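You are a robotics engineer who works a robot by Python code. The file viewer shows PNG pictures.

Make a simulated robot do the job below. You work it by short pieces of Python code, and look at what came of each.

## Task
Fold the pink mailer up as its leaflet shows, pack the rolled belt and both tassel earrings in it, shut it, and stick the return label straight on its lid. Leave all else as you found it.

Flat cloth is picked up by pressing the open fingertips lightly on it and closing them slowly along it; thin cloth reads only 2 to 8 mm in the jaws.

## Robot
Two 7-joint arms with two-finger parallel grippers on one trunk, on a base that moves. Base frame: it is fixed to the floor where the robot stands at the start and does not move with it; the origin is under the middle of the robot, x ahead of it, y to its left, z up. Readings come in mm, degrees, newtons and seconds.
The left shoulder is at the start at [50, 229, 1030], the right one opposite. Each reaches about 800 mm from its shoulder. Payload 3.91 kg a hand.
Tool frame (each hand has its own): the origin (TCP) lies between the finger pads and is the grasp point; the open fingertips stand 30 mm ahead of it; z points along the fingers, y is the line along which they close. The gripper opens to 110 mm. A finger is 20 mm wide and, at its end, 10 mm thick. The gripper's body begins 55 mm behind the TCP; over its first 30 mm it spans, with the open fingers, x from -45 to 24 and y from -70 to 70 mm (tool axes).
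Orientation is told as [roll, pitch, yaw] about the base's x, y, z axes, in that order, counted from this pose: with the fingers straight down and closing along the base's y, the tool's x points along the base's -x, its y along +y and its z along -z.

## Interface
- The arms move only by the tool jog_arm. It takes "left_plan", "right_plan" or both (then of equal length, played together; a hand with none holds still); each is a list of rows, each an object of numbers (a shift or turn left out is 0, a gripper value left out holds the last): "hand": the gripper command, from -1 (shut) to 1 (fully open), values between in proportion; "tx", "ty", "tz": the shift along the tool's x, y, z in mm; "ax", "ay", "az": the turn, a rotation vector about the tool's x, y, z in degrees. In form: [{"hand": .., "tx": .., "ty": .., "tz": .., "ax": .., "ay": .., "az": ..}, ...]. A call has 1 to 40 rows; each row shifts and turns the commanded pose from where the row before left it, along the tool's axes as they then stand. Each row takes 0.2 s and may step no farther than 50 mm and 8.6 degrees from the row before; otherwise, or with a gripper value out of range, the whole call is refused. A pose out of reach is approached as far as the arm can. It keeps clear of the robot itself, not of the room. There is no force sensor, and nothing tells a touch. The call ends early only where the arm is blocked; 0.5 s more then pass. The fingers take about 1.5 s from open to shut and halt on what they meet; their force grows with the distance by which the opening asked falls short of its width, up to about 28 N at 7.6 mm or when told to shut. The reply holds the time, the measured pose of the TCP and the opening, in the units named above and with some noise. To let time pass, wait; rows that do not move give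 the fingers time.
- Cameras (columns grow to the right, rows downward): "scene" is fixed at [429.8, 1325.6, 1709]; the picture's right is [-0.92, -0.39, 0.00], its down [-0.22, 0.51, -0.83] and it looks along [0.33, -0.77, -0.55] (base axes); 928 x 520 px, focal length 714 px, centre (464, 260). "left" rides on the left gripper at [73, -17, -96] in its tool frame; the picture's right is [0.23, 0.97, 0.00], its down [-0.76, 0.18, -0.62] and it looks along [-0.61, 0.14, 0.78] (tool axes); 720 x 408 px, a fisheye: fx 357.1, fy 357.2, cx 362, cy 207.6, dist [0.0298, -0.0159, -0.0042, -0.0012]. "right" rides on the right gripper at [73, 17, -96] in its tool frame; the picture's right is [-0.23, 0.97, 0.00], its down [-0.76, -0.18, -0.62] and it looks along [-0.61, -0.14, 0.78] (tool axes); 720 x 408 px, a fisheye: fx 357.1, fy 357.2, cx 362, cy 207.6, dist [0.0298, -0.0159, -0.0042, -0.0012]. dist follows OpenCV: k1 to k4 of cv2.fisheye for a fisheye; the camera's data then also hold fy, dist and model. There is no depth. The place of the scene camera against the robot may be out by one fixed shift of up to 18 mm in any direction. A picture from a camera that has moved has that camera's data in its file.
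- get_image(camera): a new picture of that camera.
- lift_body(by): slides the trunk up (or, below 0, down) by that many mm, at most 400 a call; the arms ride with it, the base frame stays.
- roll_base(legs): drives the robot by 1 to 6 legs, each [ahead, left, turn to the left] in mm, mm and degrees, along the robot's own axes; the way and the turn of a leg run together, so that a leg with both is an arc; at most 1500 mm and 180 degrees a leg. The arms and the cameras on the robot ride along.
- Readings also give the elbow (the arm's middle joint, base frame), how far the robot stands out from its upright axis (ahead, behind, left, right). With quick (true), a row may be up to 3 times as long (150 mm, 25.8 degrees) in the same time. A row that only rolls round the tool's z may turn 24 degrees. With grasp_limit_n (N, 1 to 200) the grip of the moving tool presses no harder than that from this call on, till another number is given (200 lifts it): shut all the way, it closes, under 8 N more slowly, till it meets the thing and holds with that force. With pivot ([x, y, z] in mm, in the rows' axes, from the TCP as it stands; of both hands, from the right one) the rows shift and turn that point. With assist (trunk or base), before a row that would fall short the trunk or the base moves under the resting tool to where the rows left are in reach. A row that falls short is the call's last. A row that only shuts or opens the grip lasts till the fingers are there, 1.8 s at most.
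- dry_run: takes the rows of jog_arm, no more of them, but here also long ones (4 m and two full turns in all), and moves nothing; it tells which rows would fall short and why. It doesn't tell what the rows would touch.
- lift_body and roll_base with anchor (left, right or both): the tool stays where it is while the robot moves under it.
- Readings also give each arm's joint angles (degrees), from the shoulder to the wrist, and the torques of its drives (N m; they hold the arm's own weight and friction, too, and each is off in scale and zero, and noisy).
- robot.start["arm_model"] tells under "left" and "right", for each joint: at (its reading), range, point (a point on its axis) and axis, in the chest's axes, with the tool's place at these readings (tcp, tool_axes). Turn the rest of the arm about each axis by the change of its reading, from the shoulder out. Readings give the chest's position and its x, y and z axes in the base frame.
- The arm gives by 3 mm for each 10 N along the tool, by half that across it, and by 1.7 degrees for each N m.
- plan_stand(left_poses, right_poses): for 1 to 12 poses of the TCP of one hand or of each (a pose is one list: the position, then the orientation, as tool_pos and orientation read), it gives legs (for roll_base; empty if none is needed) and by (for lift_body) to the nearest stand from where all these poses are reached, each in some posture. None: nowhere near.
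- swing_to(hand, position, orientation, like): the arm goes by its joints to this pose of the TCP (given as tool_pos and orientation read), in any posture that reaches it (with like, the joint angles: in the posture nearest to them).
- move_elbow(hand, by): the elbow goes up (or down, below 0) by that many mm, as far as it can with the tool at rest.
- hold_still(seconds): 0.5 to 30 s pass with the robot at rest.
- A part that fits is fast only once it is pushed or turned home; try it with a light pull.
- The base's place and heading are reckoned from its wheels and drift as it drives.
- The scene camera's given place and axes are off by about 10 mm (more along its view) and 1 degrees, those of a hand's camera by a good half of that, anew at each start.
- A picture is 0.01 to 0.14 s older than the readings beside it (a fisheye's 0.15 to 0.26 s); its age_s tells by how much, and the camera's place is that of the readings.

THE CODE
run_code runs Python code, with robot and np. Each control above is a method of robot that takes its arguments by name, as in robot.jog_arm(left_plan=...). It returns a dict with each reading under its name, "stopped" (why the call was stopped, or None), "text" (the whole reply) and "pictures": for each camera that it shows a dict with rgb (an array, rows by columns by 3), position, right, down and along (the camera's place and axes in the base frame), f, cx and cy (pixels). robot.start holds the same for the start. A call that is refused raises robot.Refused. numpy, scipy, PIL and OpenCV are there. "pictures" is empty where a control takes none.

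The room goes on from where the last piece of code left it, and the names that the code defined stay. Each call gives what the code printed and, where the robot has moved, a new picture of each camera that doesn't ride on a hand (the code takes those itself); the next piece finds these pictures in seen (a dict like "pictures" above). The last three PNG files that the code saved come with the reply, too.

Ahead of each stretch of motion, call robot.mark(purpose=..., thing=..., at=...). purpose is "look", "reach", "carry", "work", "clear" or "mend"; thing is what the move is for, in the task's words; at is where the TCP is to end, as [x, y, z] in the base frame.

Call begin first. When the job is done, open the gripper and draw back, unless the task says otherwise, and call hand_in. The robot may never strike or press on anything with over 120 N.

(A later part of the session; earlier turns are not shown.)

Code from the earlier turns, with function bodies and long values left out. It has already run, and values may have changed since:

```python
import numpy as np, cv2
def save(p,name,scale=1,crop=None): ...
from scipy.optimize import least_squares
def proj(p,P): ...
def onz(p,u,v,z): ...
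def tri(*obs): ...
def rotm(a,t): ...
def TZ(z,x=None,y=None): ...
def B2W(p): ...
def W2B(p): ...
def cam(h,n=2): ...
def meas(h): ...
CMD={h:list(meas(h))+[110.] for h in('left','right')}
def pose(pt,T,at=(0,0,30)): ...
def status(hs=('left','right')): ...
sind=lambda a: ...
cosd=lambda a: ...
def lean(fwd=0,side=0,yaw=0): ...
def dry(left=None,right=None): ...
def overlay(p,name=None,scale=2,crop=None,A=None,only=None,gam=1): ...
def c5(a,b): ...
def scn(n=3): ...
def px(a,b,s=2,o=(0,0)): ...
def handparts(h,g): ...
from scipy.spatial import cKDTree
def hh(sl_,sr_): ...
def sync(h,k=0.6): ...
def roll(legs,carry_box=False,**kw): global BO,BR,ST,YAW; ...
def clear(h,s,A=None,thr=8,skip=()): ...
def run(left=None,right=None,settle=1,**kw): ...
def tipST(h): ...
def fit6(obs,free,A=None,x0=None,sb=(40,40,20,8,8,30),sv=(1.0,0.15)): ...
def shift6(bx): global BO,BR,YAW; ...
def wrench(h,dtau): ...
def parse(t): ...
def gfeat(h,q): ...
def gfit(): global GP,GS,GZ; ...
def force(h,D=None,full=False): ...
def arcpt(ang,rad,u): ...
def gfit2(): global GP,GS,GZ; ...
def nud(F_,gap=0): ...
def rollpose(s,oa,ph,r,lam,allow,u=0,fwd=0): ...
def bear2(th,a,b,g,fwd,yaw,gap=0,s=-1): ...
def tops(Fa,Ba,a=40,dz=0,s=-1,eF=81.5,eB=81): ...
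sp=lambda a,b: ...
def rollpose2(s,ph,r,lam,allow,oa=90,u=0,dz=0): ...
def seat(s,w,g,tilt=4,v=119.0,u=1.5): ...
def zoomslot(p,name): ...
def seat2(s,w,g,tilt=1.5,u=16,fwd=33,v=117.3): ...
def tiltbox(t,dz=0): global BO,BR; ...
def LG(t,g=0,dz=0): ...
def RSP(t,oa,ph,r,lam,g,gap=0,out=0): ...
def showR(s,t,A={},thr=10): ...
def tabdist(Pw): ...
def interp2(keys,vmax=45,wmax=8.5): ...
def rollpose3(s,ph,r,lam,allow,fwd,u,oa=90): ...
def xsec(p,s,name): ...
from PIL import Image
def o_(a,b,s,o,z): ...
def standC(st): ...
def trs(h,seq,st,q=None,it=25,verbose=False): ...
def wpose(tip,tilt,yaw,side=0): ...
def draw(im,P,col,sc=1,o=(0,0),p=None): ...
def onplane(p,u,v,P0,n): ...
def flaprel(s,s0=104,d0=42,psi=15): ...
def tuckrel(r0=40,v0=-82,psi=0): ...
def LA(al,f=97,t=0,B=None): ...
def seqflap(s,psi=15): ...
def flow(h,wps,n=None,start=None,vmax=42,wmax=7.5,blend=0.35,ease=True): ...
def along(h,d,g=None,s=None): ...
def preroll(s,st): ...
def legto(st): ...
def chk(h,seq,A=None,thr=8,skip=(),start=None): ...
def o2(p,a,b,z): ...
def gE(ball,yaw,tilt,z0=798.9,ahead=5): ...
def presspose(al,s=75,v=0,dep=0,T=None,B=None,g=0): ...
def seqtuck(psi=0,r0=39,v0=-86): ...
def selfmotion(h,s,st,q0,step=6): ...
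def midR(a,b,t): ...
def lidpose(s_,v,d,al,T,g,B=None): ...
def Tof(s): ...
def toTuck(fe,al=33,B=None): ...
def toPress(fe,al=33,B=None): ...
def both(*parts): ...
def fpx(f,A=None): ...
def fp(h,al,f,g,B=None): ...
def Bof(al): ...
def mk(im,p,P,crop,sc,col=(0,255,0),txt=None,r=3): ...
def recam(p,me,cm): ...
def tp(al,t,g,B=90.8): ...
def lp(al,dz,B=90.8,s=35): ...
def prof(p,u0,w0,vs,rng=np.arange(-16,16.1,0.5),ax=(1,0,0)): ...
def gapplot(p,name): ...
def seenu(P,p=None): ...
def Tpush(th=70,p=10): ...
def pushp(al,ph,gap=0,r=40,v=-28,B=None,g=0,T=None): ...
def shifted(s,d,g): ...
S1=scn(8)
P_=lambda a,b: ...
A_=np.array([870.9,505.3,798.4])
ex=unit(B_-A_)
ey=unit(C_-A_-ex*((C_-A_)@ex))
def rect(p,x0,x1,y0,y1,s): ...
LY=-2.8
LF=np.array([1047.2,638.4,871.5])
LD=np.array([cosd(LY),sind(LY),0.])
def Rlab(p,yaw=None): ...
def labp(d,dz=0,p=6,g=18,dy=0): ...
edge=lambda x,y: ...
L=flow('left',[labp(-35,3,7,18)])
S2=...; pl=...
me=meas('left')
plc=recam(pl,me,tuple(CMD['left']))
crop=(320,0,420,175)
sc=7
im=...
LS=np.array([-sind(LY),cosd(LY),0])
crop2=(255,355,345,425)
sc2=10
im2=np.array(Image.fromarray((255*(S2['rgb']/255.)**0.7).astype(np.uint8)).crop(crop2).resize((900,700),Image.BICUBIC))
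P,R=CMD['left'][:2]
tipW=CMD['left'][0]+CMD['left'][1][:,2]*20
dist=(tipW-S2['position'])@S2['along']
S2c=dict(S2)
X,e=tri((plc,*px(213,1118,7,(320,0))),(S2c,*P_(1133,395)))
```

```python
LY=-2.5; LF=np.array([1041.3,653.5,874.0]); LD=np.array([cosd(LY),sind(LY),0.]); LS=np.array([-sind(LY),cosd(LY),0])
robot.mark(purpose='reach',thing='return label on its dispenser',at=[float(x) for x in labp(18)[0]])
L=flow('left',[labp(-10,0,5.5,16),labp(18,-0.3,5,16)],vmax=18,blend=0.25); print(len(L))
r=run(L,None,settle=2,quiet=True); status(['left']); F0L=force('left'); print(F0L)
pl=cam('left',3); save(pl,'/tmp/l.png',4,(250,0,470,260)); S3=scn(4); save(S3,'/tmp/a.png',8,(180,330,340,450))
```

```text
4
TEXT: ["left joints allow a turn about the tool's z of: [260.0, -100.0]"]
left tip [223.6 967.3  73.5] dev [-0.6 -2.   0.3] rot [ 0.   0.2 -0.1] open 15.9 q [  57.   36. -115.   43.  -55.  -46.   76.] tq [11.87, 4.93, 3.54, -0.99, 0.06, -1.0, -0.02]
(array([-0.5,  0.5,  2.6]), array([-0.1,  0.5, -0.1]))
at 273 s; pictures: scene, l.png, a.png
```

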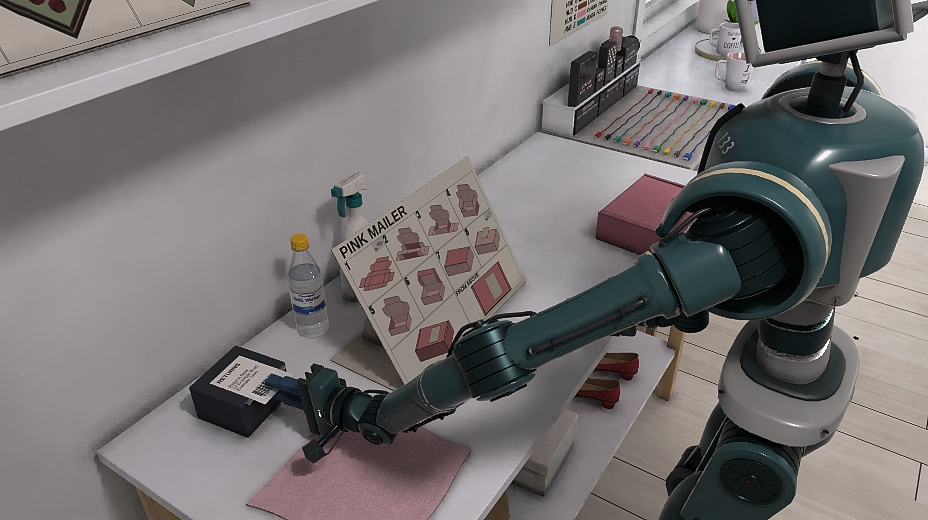

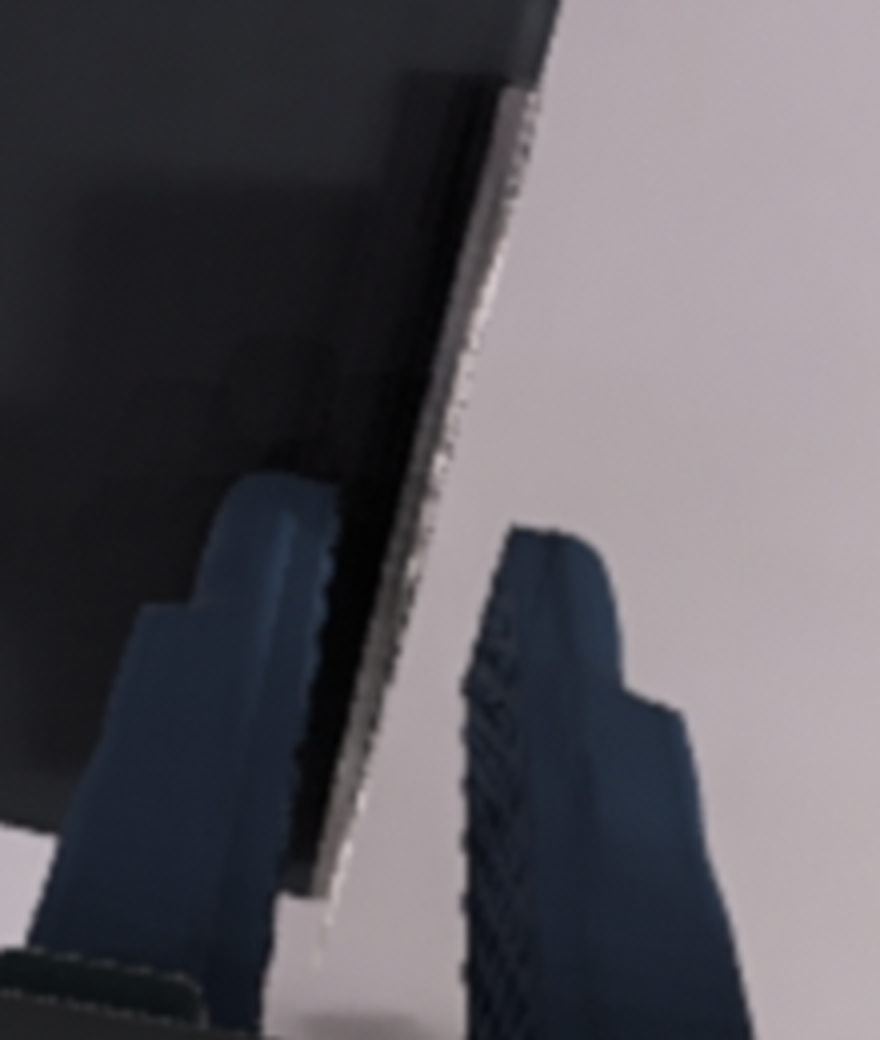

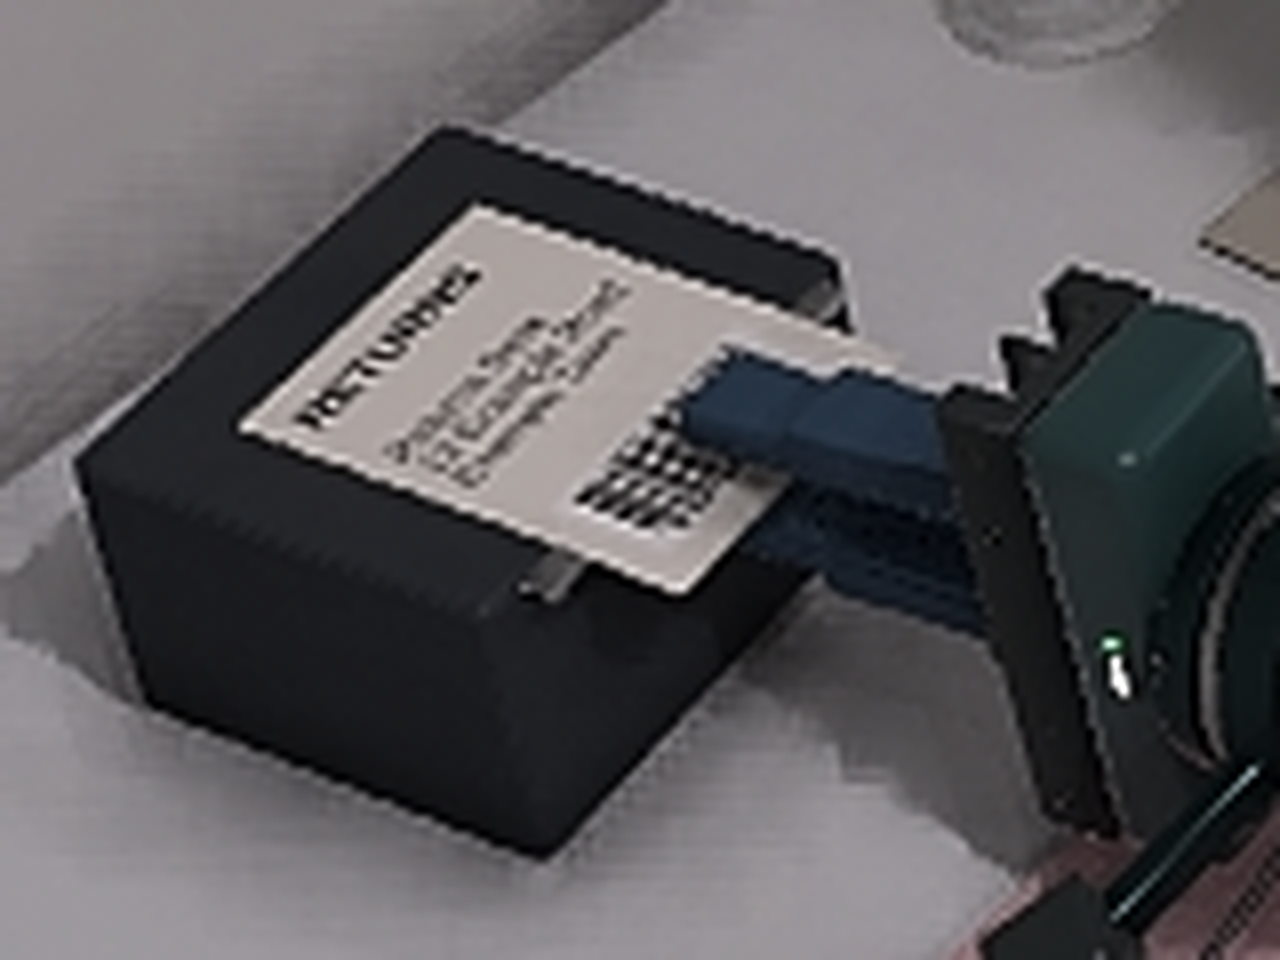

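```python
r=run([labp(18,-0.3,5,0)],None,settle=2,quiet=True); print(r['left_gripper_width'],force('left'))
pl=cam('left',3); a=np.array(Image.fromarray(pl['rgb']).crop((250,0,470,260)).resize((660,780),Image.BICUBIC))
robot.mark(purpose='work',thing='return label: peel it off the dispenser',at=[float(x) for x in labp(18,45,25)[0]])
if r['left_gripper_width']>-1:
    L=[labp(18.1,2.5,6.5,0),labp(18.3,6,8.5,0),labp(18.8,10,11,0)]
    r=run(L,None,settle=2,quiet=True); status(['left']); print(force('left'))
    pl=cam('left',3); b=np.array(Image.fromarray(pl['rgb']).crop((250,0,470,260)).resize((660,780),Image.BICUBIC)); Image.fromarray(np.hstack([a,b])).save('/tmp/l.png')
    S3=scn(4); save(S3,'/tmp/a.png',8,(180,330,340,450))
```

```text
TEXT: ["left joints allow a turn about the tool's z of: [260.0, -100.0]"]
0.0 (array([-0.9, -0.2, -2.9]), array([ 0. , -0.1, -0.1]))
TEXT: ["left joints allow a turn about the tool's z of: [250.0, -110.0]"]
left tip [223.3 969.2  82. ] dev [-1.7 -0.3 -1.5] rot [ 0.2  0.2 -0. ] open 0.0 q [  62.   40. -117.   52.  -47.  -40.   69.] tq [11.78, 3.54, 4.23, -1.19, -0.19, -0.99, 0.07]
(array([2.4, 1.1, 0.1]), array([-0.1, -0.1, -0.3]))
at 275 s; pictures: scene, l.png, a.png
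```

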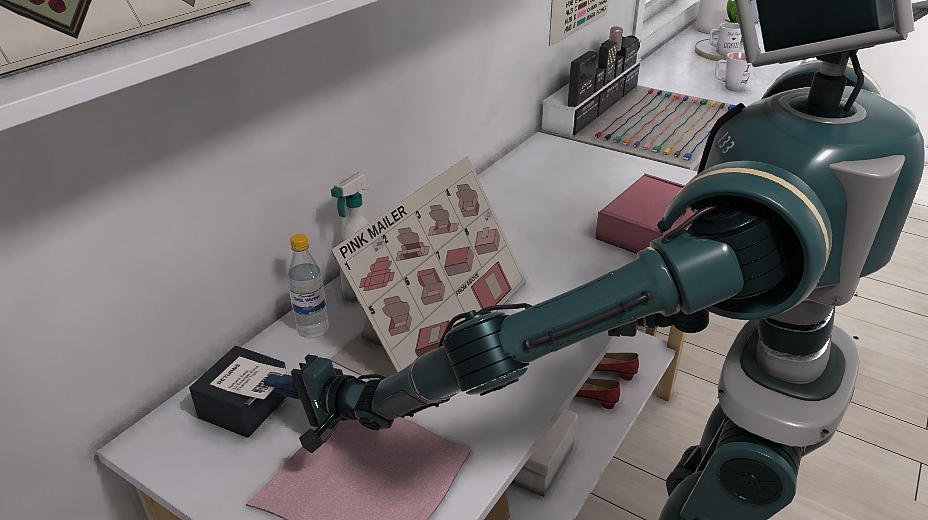

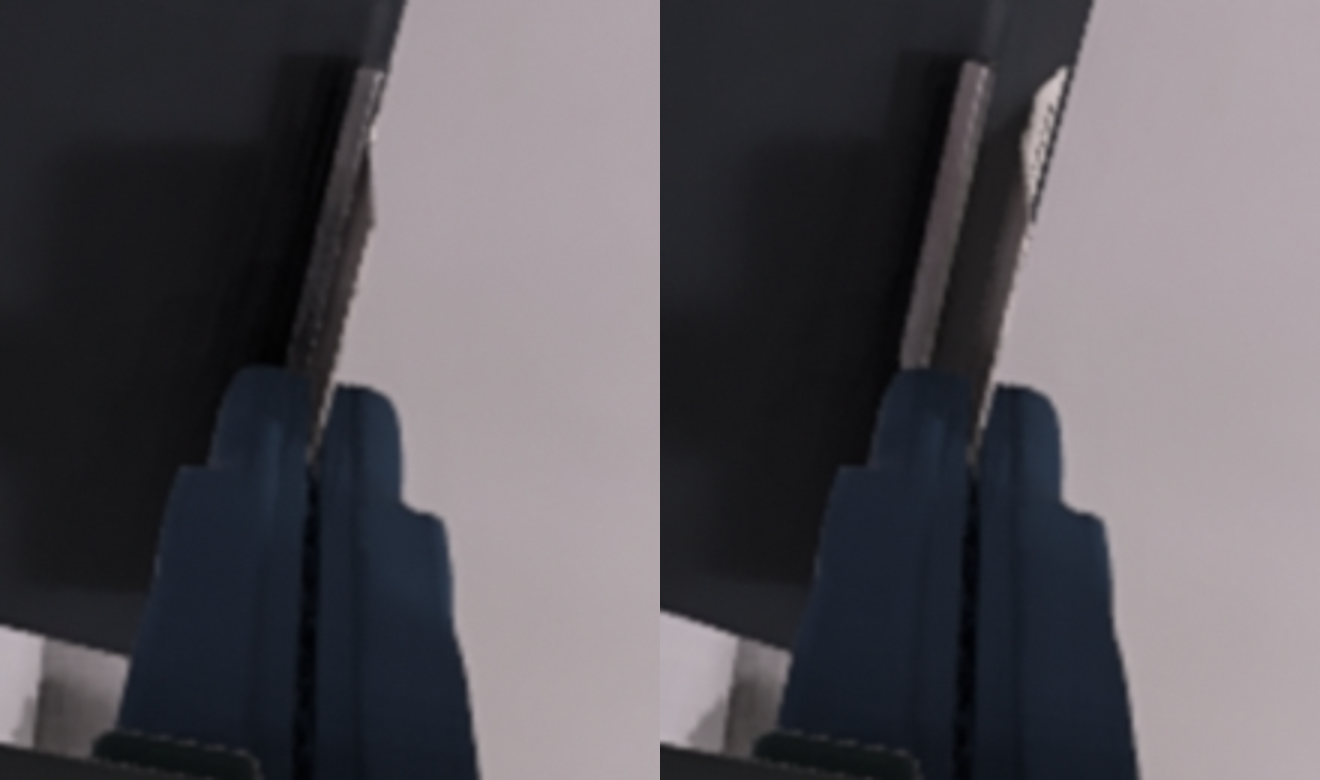

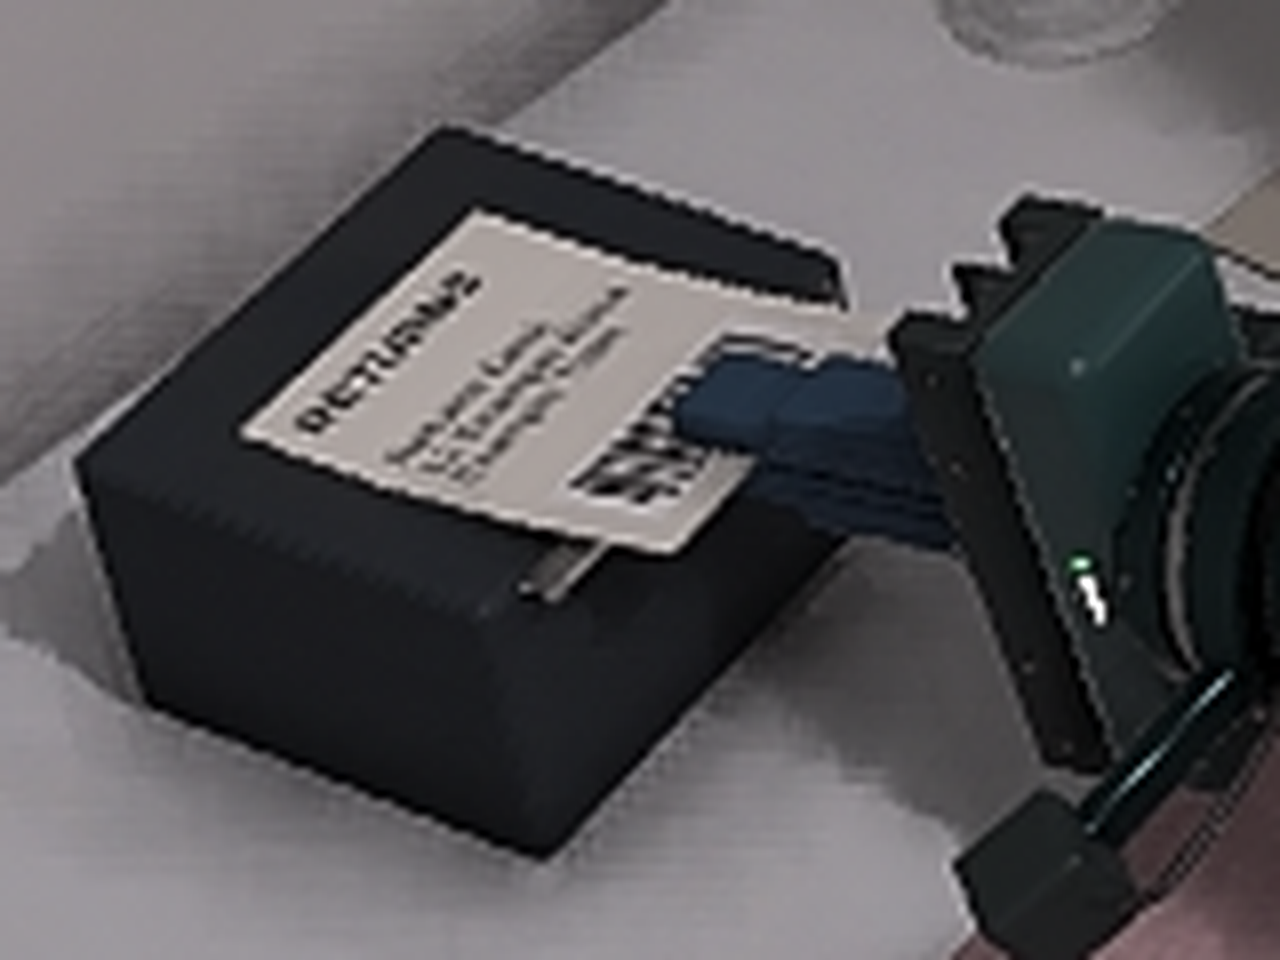

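```python
L=[labp(19.6,16,14,0),labp(21,23,17,0),labp(23,31,20,0),labp(25,39,20,0),labp(26,46,20,0)]
r=run(L,None,settle=2,quiet=True); status(['left']); print(force('left'))
pl=cam('left',3); save(pl,'/tmp/l.png',2)
S3=scn(4); save(S3,'/tmp/a.png',8,(180,310,340,450))
```

```text
TEXT: ["left joints allow a turn about the tool's z of: [240.0, -360.0]"]
left tip [230.3 970.8 118.2] dev [-1.8 -0.3 -1.5] rot [-0.  -0.1 -0. ] open 0.0 q [  73.   46. -118.   63.  -30.  -30.   51.] tq [11.47, 2.65, 5.43, -0.95, -0.25, -0.77, 0.07]
(array([ 1.9,  1. , -0.1]), array([-0.1, -0.1, -0.3]))
at 277 s; pictures: scene, l.png, a.png
```

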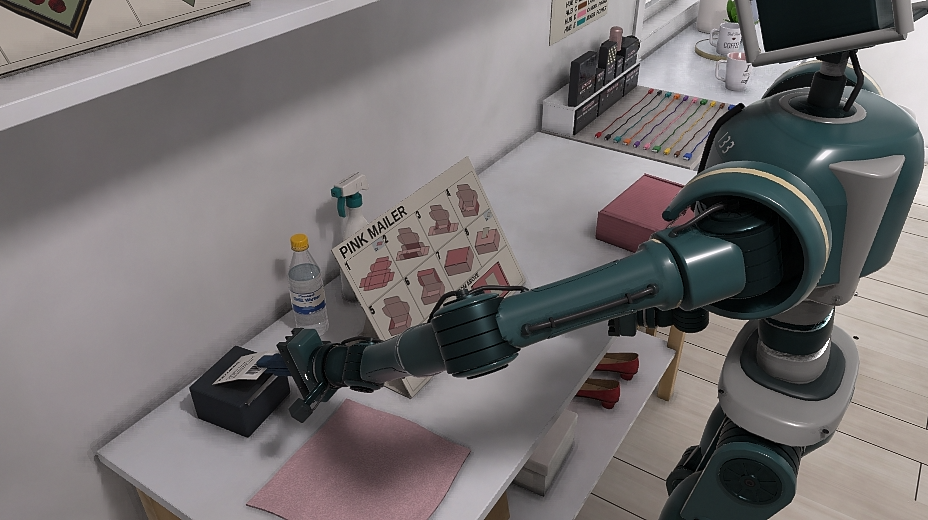

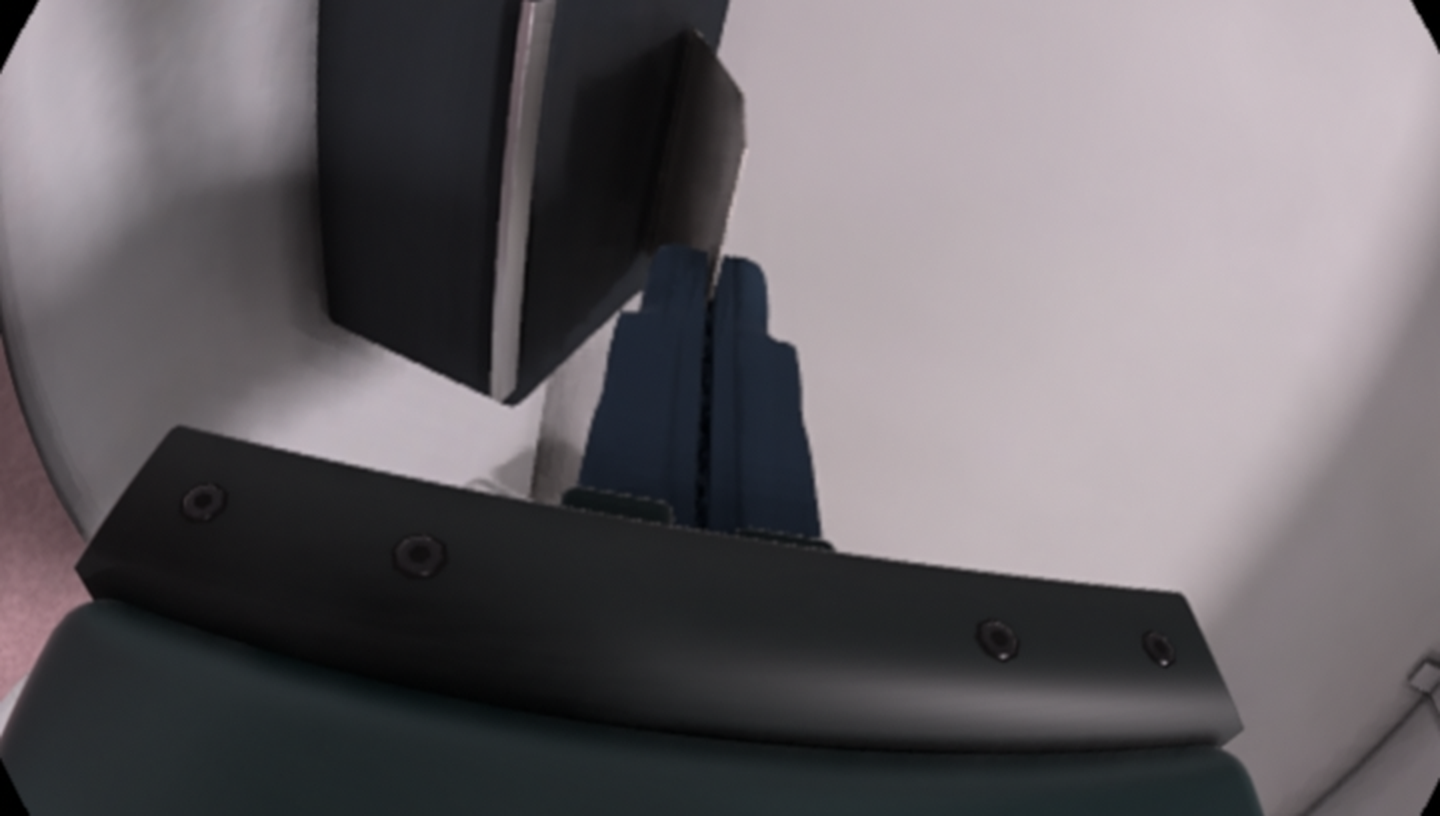

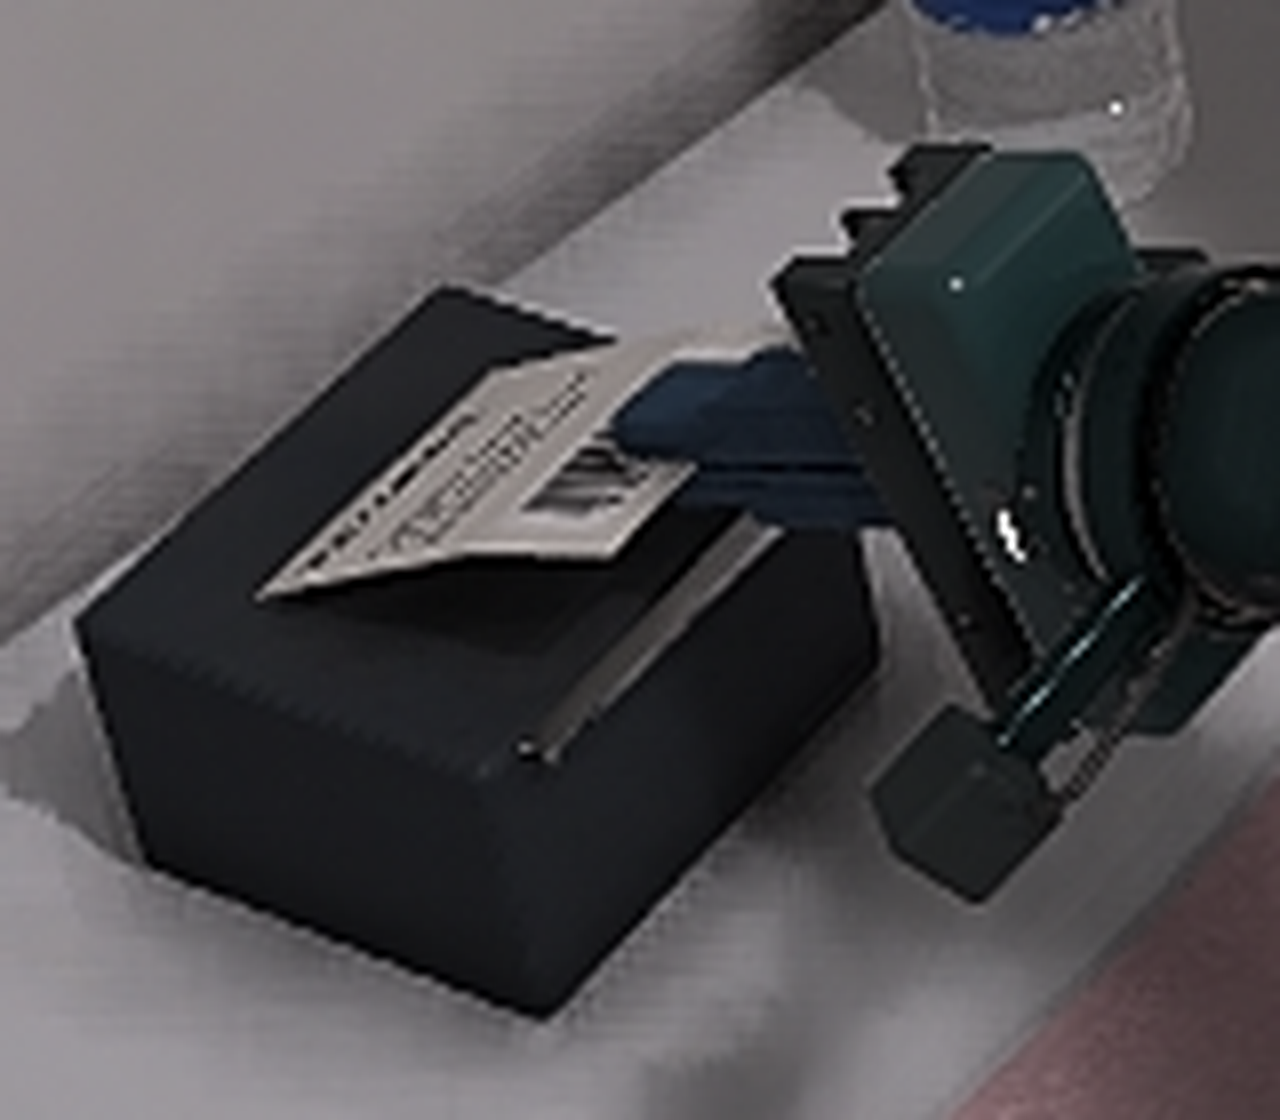

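```python
robot.mark(purpose='carry',thing='return label to the mailer',at=[float(x) for x in pose((-45,-19,95),lean(65))[0]])
L=flow('left',[labp(20,75,20,0),labp(-70,85,20,0)],vmax=35); print(len(L))
r=run(L,None,settle=2,quiet=True); status(['left']); print(force('left'))
pl=cam('left',4); PLc=pl; MEc=meas('left'); save(pl,'/tmp/l.png',4,(280,0,460,200))
S3=scn(8); save(S3,'/tmp/a.png',8,(180,300,370,450))
```

```text
5
TEXT: ["left joints allow a turn about the tool's z of: [220.0, -300.0]"]
left tip [137.7 951.2 160.1] dev [-0.7  0.9  1.4] rot [ 0.1 -0.1  0. ] open 0.0 q [  79.   64. -122.   95.  -25.  -43.   38.] tq [8.35, 1.76, 6.17, 0.56, -0.43, -0.54, 0.06]
(array([ 1.8,  0.6, -0.9]), array([-0.1, -0.2, -0.2]))
at 278 s; pictures: scene, l.png, a.png
```

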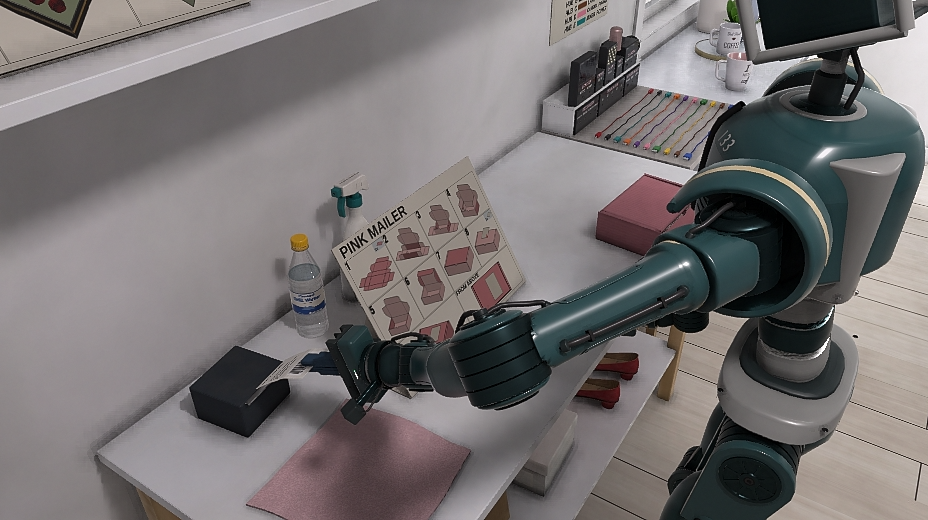

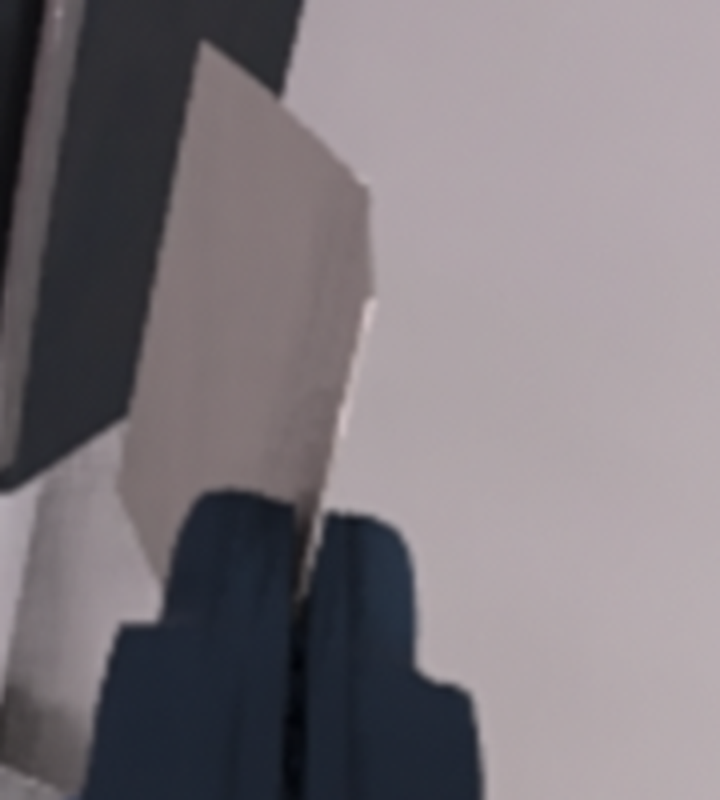

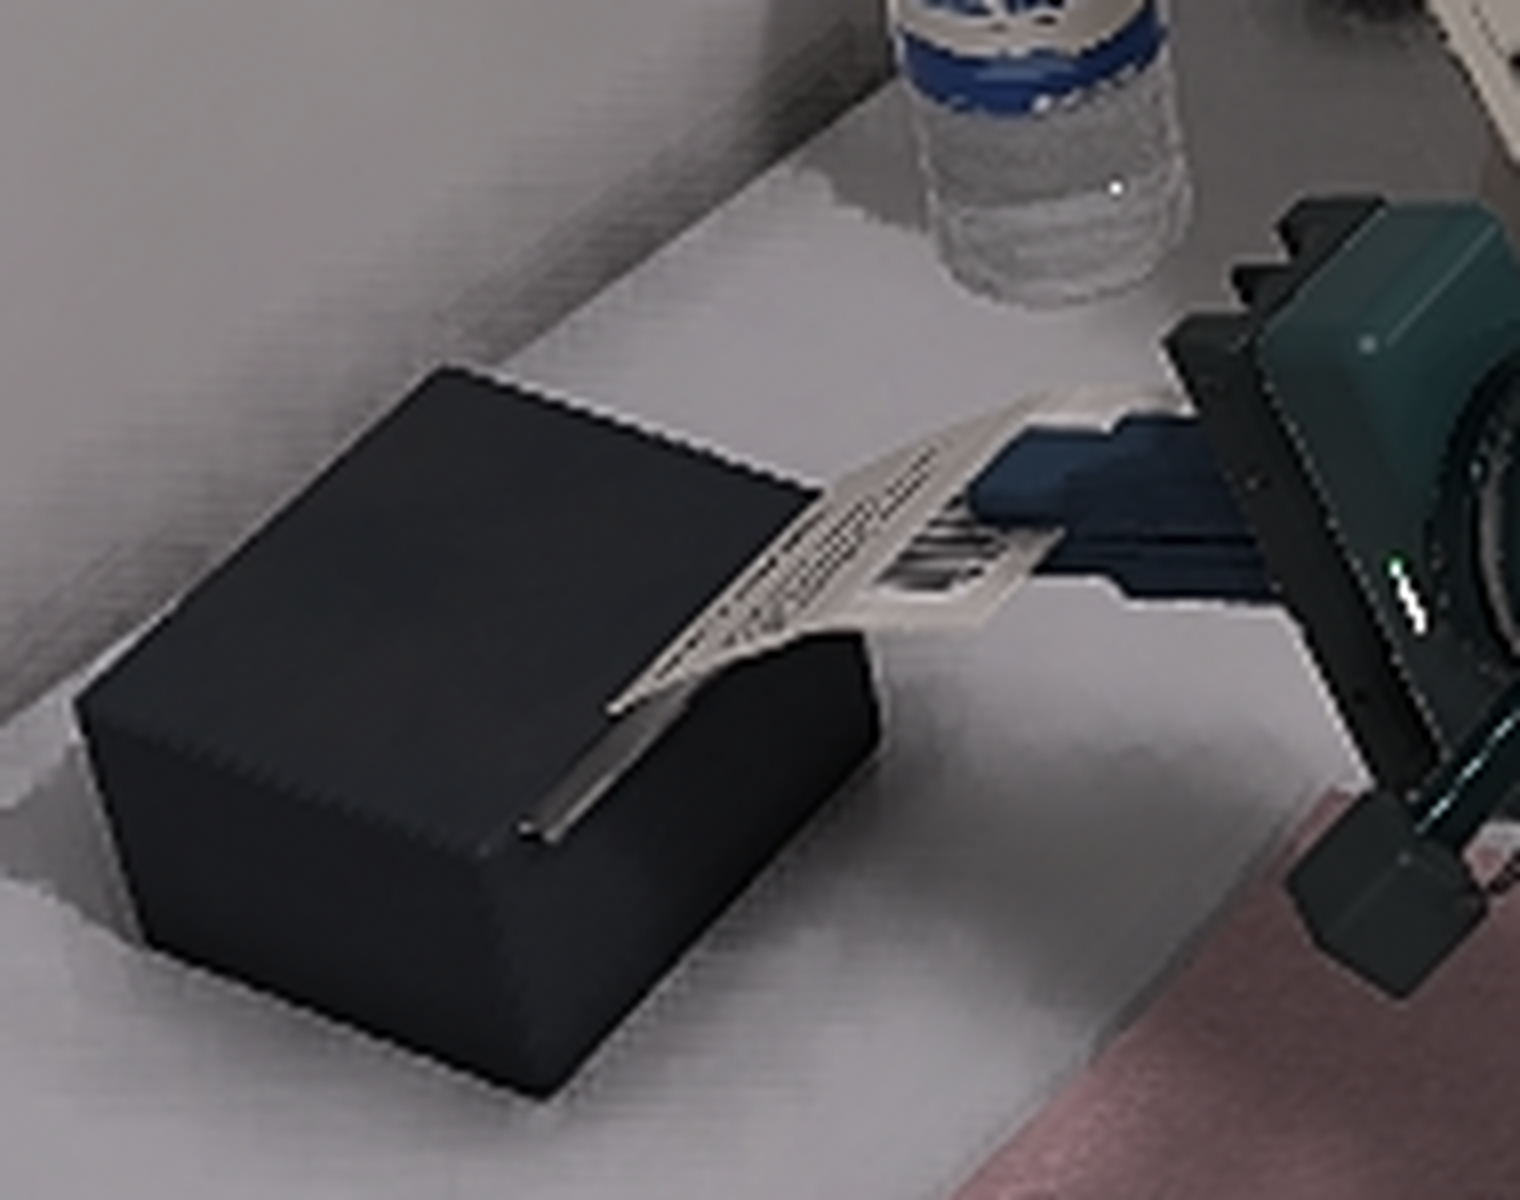

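```python
LW,LL=76.4,114.5
def labpt(z,s,x):
    "label point (s from the near edge, x to the left) in the tool frame; z: x0,overlap,yaw,a,b0,b1,b2"
    x0,ov,yw,a,b0,b1,b2=z[:7]; a2=a+(LL-a)/2; p=np.array([0.,0.]); 
    for lo,hi,ang in((0,a,b0),(a,a2,b0+b1),(a2,LL,b0+b1+b2)):
        l=np.clip(s-lo,0,hi-lo); p+=l*np.array([cosd(ang),-sind(ang)])
    v=rotm([0,1,0],yw)@np.array([x,p[1],p[0]-ov]); return v+[x0,0,30]
P,R=MEc
obsL=[((LL,LW/2),px(203,40,4,(280,0))),(('a',LW/2),px(370,187,4,(280,0))),((0,LW/2),px(376,297,4,(280,0))),((LL,-LW/2),px(118,488,4,(280,0)))]
obsS=[((LL,LW/2),px(607,712,8,(180,300))),(('a',LW/2),px(815,628,8,(180,300))),((0,LW/2),px(975,625,8,(180,300))),(('a',-LW/2),px(1040,392,8,(180,300)))]
def f(z):
    res=[]
    for ob,p_,sh,w in((obsL,PLc,0,1),(obsS,S3,z[7:9],1)):
        for (s_,x),q in ob: res+=list(w*(proj(p_,P+R@labpt(z,z[3] if s_=='a' else s_,x))+sh-q))
    return np.r_[res,(z[7:9]-[2.6,-5.8])/1.5,z[4]/2,z[6]/10,(z[1]-18)/3]
s=least_squares(f,[0,18,0,43,0,20,0,2.6,-5.8]); ZL_=s.x; print(s.x,np.sqrt(np.diag(np.linalg.inv(s.jac.T@s.jac))),s.fun)
crop=(280,0,460,200); im=np.array(Image.fromarray(PLc['rgb']).crop(crop).resize((900,1000),Image.BICUBIC))
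for x in(LW/2,-LW/2):
    for s_ in np.linspace(0,LL,24): mk(im,PLc,W2B(P+R@labpt(ZL_,s_,x)),crop,5,r=2)
Image.fromarray(im).save('/tmp/a.png')
```

```text
[-1.4 17.2  0.9 39.7 -0.3 18.9 -0.   2.  -5. ] [ 0.5  1.6  0.3  1.4  0.6  5.1 10.   0.8  0.5] [ 0.2  0.5 -0.  -0.9 -0.1  0.4 -0.2 -0.1 -0.4  0.7  0.1 -0.2 -0.4  0.6  1.  -1.4 -0.4  0.5 -0.2 -0.  -0.3]
at 278 s; pictures: a.png
```

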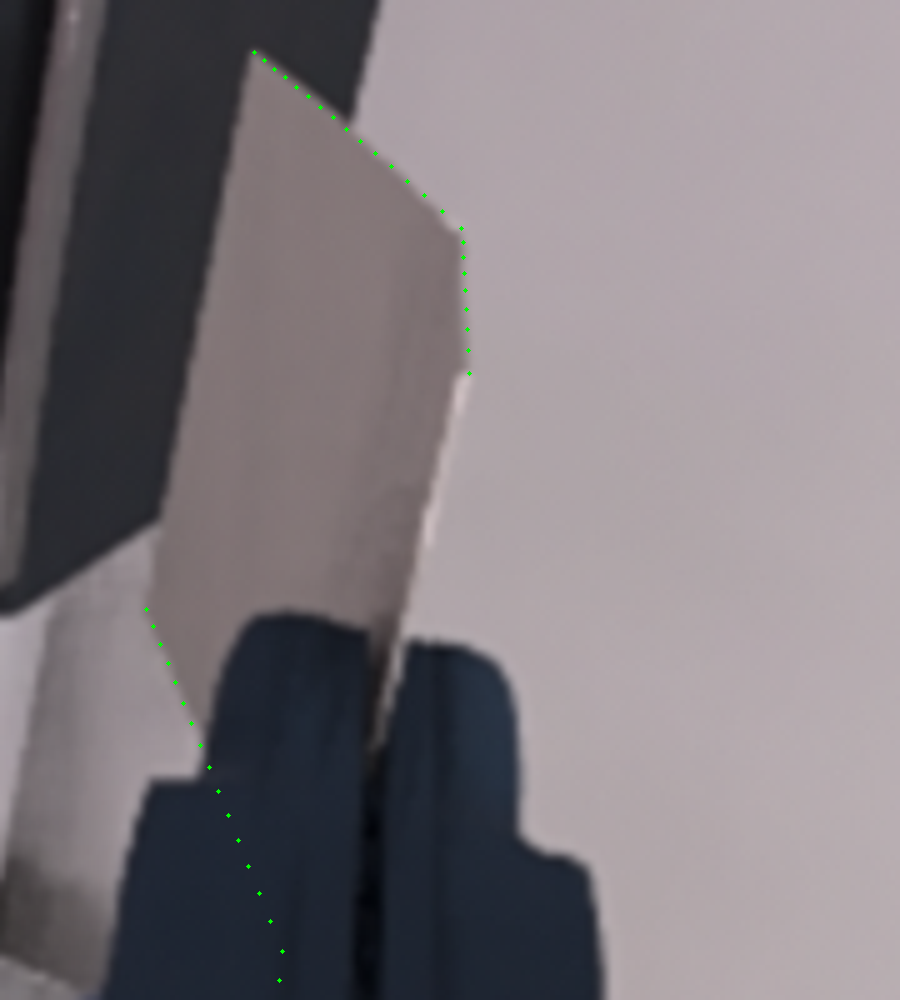

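```python
ZL_=np.array([-1.4,17.2,0.9,38.5,0,17.5,3.]); UF,VC,WL=55.3,-19,74.3
def Tlab(p,yaw=0): return rotm([0,0,1],yaw)@TZ([cosd(p),0,-sind(p)],x=[0,1,0])@rotm([0,1,0],-ZL_[2])
def layp(el,p,dz=0,ch=96.4,du=0,dv=0,g=0):
    "left pose: pinch point on a circle about the label's far edge"
    pt=np.array([UF+du-ch*cosd(el),VC+dv,WL+dz+ch*sind(el)]); return (*pose(pt,Tlab(p),at=(ZL_[0],0,30)),g)
TRP=TZ([0,0,-1],x=[1,0,0])
def rp(u,w,g=34,v=None): return (*pose((u,VC if v is None else v,w),TRP),g)
def allpts(h,s,label=False):
    pts=np.vstack(list(handparts(h,s[2]).values()))
    if label: pts=np.vstack([pts,[labpt(ZL_,s_,x) for s_ in np.linspace(0,LL,8) for x in(-38,0,38)]])
    return s[0]+pts@s[1].T
def leafd(Pw):
    d=Pw-A_; x=d@ex; y=d@ey; z=d@np.cross(ex,ey); return round(float(np.sqrt((x-np.clip(x,0,415))**2+(y-np.clip(y,0,305))**2+z**2).min()))
c=B2W([-460,15,0]); STE=(c[0],c[1],-11,1262); print(STE,edge(*c[:2]),legto(STE))
hL=layp(36,20,22,du=-6); hR=rp(72,185)
pL=preroll(hL,STE); pR=preroll(hR,STE)
wl=[labp(-300,75,20,0,dy=-40),pL]; 
Rm=midR(CMD['right'][1],pR[1],0.55); wr=[((CMD['right'][0]+pR[0])/2+[-10,-70,45],Rm,20),pR]
R_=flow('right',wr); L=flow('left',wl); print(len(L),len(R_)); n=max(len(L),len(R_)+2); L=flow('left',wl,n); R_=R_+[R_[-1]]*(n-len(R_))
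print('leaf',[leafd(allpts('left',s,True)) for s in L],[leafd(allpts('right',s)) for s in R_])
print('hh',[round(cKDTree(allpts('left',a,True)).query(allpts('right',b))[0].min()) for a,b in zip(L,R_)])
print('table',min(allpts('left',s,True)[:,2].min() for s in L)); dry(L,R_)
for h,sq,q0 in(('left',[hL,layp(36,20),layp(8,22)],[60,32,-124,113,-29,-89,34.]),('right',[hR,rp(36,74),rp(-40,74)],[70,30,-100,80,70,-75,-100.])):
    e,m,Q=trs(h,sq,STE,np.array(q0)); print(h,e,m,[q.round() for q in Q])
print(hh(layp(8,22),rp(36,72)),clear('left',layp(8,22),None,12))
```

```text
(np.float64(151.41992602734882), np.float64(-92.09174686681354), -11, 1262) 362.90028152725125 [-64.6549075892244, -475.3606593196643, -0.3000000000000007]
17 12
leaf [124, 116, 108, 102, 106, 116, 109, 98, 95, 92, 89, 86, 83, 79, 74, 70, 68] [187, 181, 176, 168, 162, 155, 145, 131, 118, 104, 80, 66, 66, 66, 66, 66, 66]
hh [316, 306, 309, 317, 324, 332, 314, 275, 243, 215, 187, 149, 116, 92, 81, 76, 75]
table 894.0146332781884
every row is in reach
left 0.0 23 [array([  4.,  -0., -61., 106., -54., -67., -30.]), array([  5.,   0., -60., 102., -55., -65., -27.]), array([  2.,   2., -62.,  98., -58., -63., -21.])]
right 0.0 25 [array([  79.,   19.,  -83.,   75.,   79.,  -90., -120.]), array([  67.,   19.,  -86.,   78.,   69.,  -82., -117.]), array([  65.,   25.,  -90.,   97.,   66.,  -83., -103.])]
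63 f-/lid 6
at 278 s; pictures: scene
```

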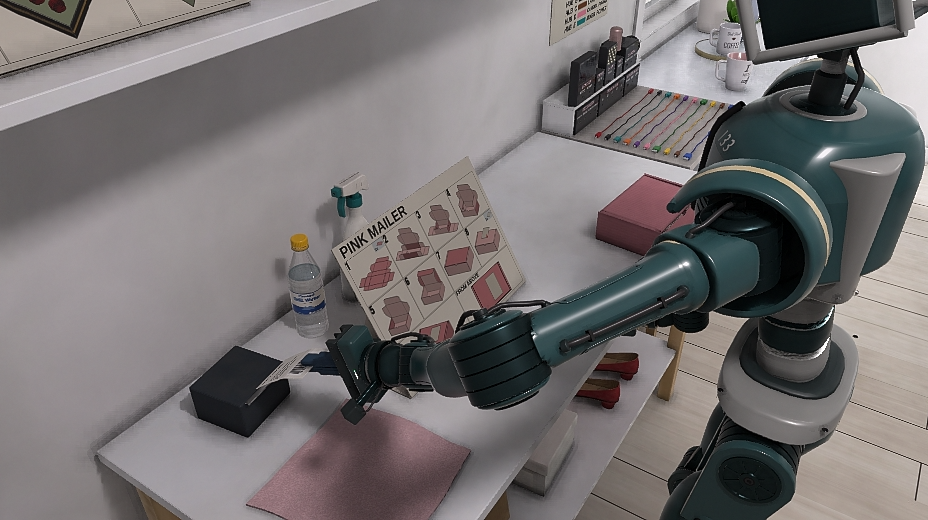

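```python
hL=layp(36,20,34,du=-8); hR=rp(72,190); pL=preroll(hL,STE); pR=preroll(hR,STE)
wl=[labp(-300,80,20,0,dy=-40),pL]; Rm=midR(CMD['right'][1],pR[1],0.55); wr=[((CMD['right'][0]+pR[0])/2+[-10,-70,45],Rm,20),pR]
R_=flow('right',wr); L=flow('left',wl); n=max(len(L),len(R_)+2); L=flow('left',wl,n); R_=R_+[R_[-1]]*(n-len(R_))
print(min(leafd(allpts('left',s,True)) for s in L),min(leafd(allpts('right',s)) for s in R_),min(round(cKDTree(allpts('left',a,True)).query(allpts('right',b))[0].min()) for a,b in zip(L,R_)))
if dry(L,R_):
    robot.mark(purpose='carry',thing='return label to the mailer',at=[float(x) for x in hL[0]])
    r=run(L,R_,settle=0,quiet=True)
    if not r['stopped']:
        r=roll([legto(STE)]); print(r['time_s'],r['chest position'])
        sync('left',1); sync('right',1)
        pl=cam('left',4); pr=cam('right',4); overlay(pl,'/tmp/l.png',only=['lid','F','oR','oL']); overlay(pr,'/tmp/r.png',only=['lid','F','oR','oL'])
```

```text
75 69 71
every row is in reach
TEXT: ["left joints allow a turn about the tool's z of: [230.0, -170.0]", "right joints allow a turn about the tool's z of: [300.0, -50.0]"]
None [304.4 362.6 -10.7] [163.2 -90.7 -10. ]
left tip [-26.9 -10.  161.6] dev [-7.7 -4.1 -3.3] rot [-0.1  0.1 -0.2] open 0.0 q [  53.    5. -105.  107.  -19. -101.    9.] tq [7.63, -1.98, 5.3, 3.95, -0.72, -0.17, 0.02]
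right tip [ 75.8 -11.4 188.1] dev [-7.6 -6.1 -1.9] rot [ 0.   0.4 -0. ] open 34.5 q [  67.   17.  -64.   78.   64. -102. -123.] tq [14.9, -0.82, 4.99, 2.35, -0.04, -0.03, -0.02]
287.2 [162.4, -89.9, 1263.9]
at 287 s; pictures: scene, l.png, r.png
```

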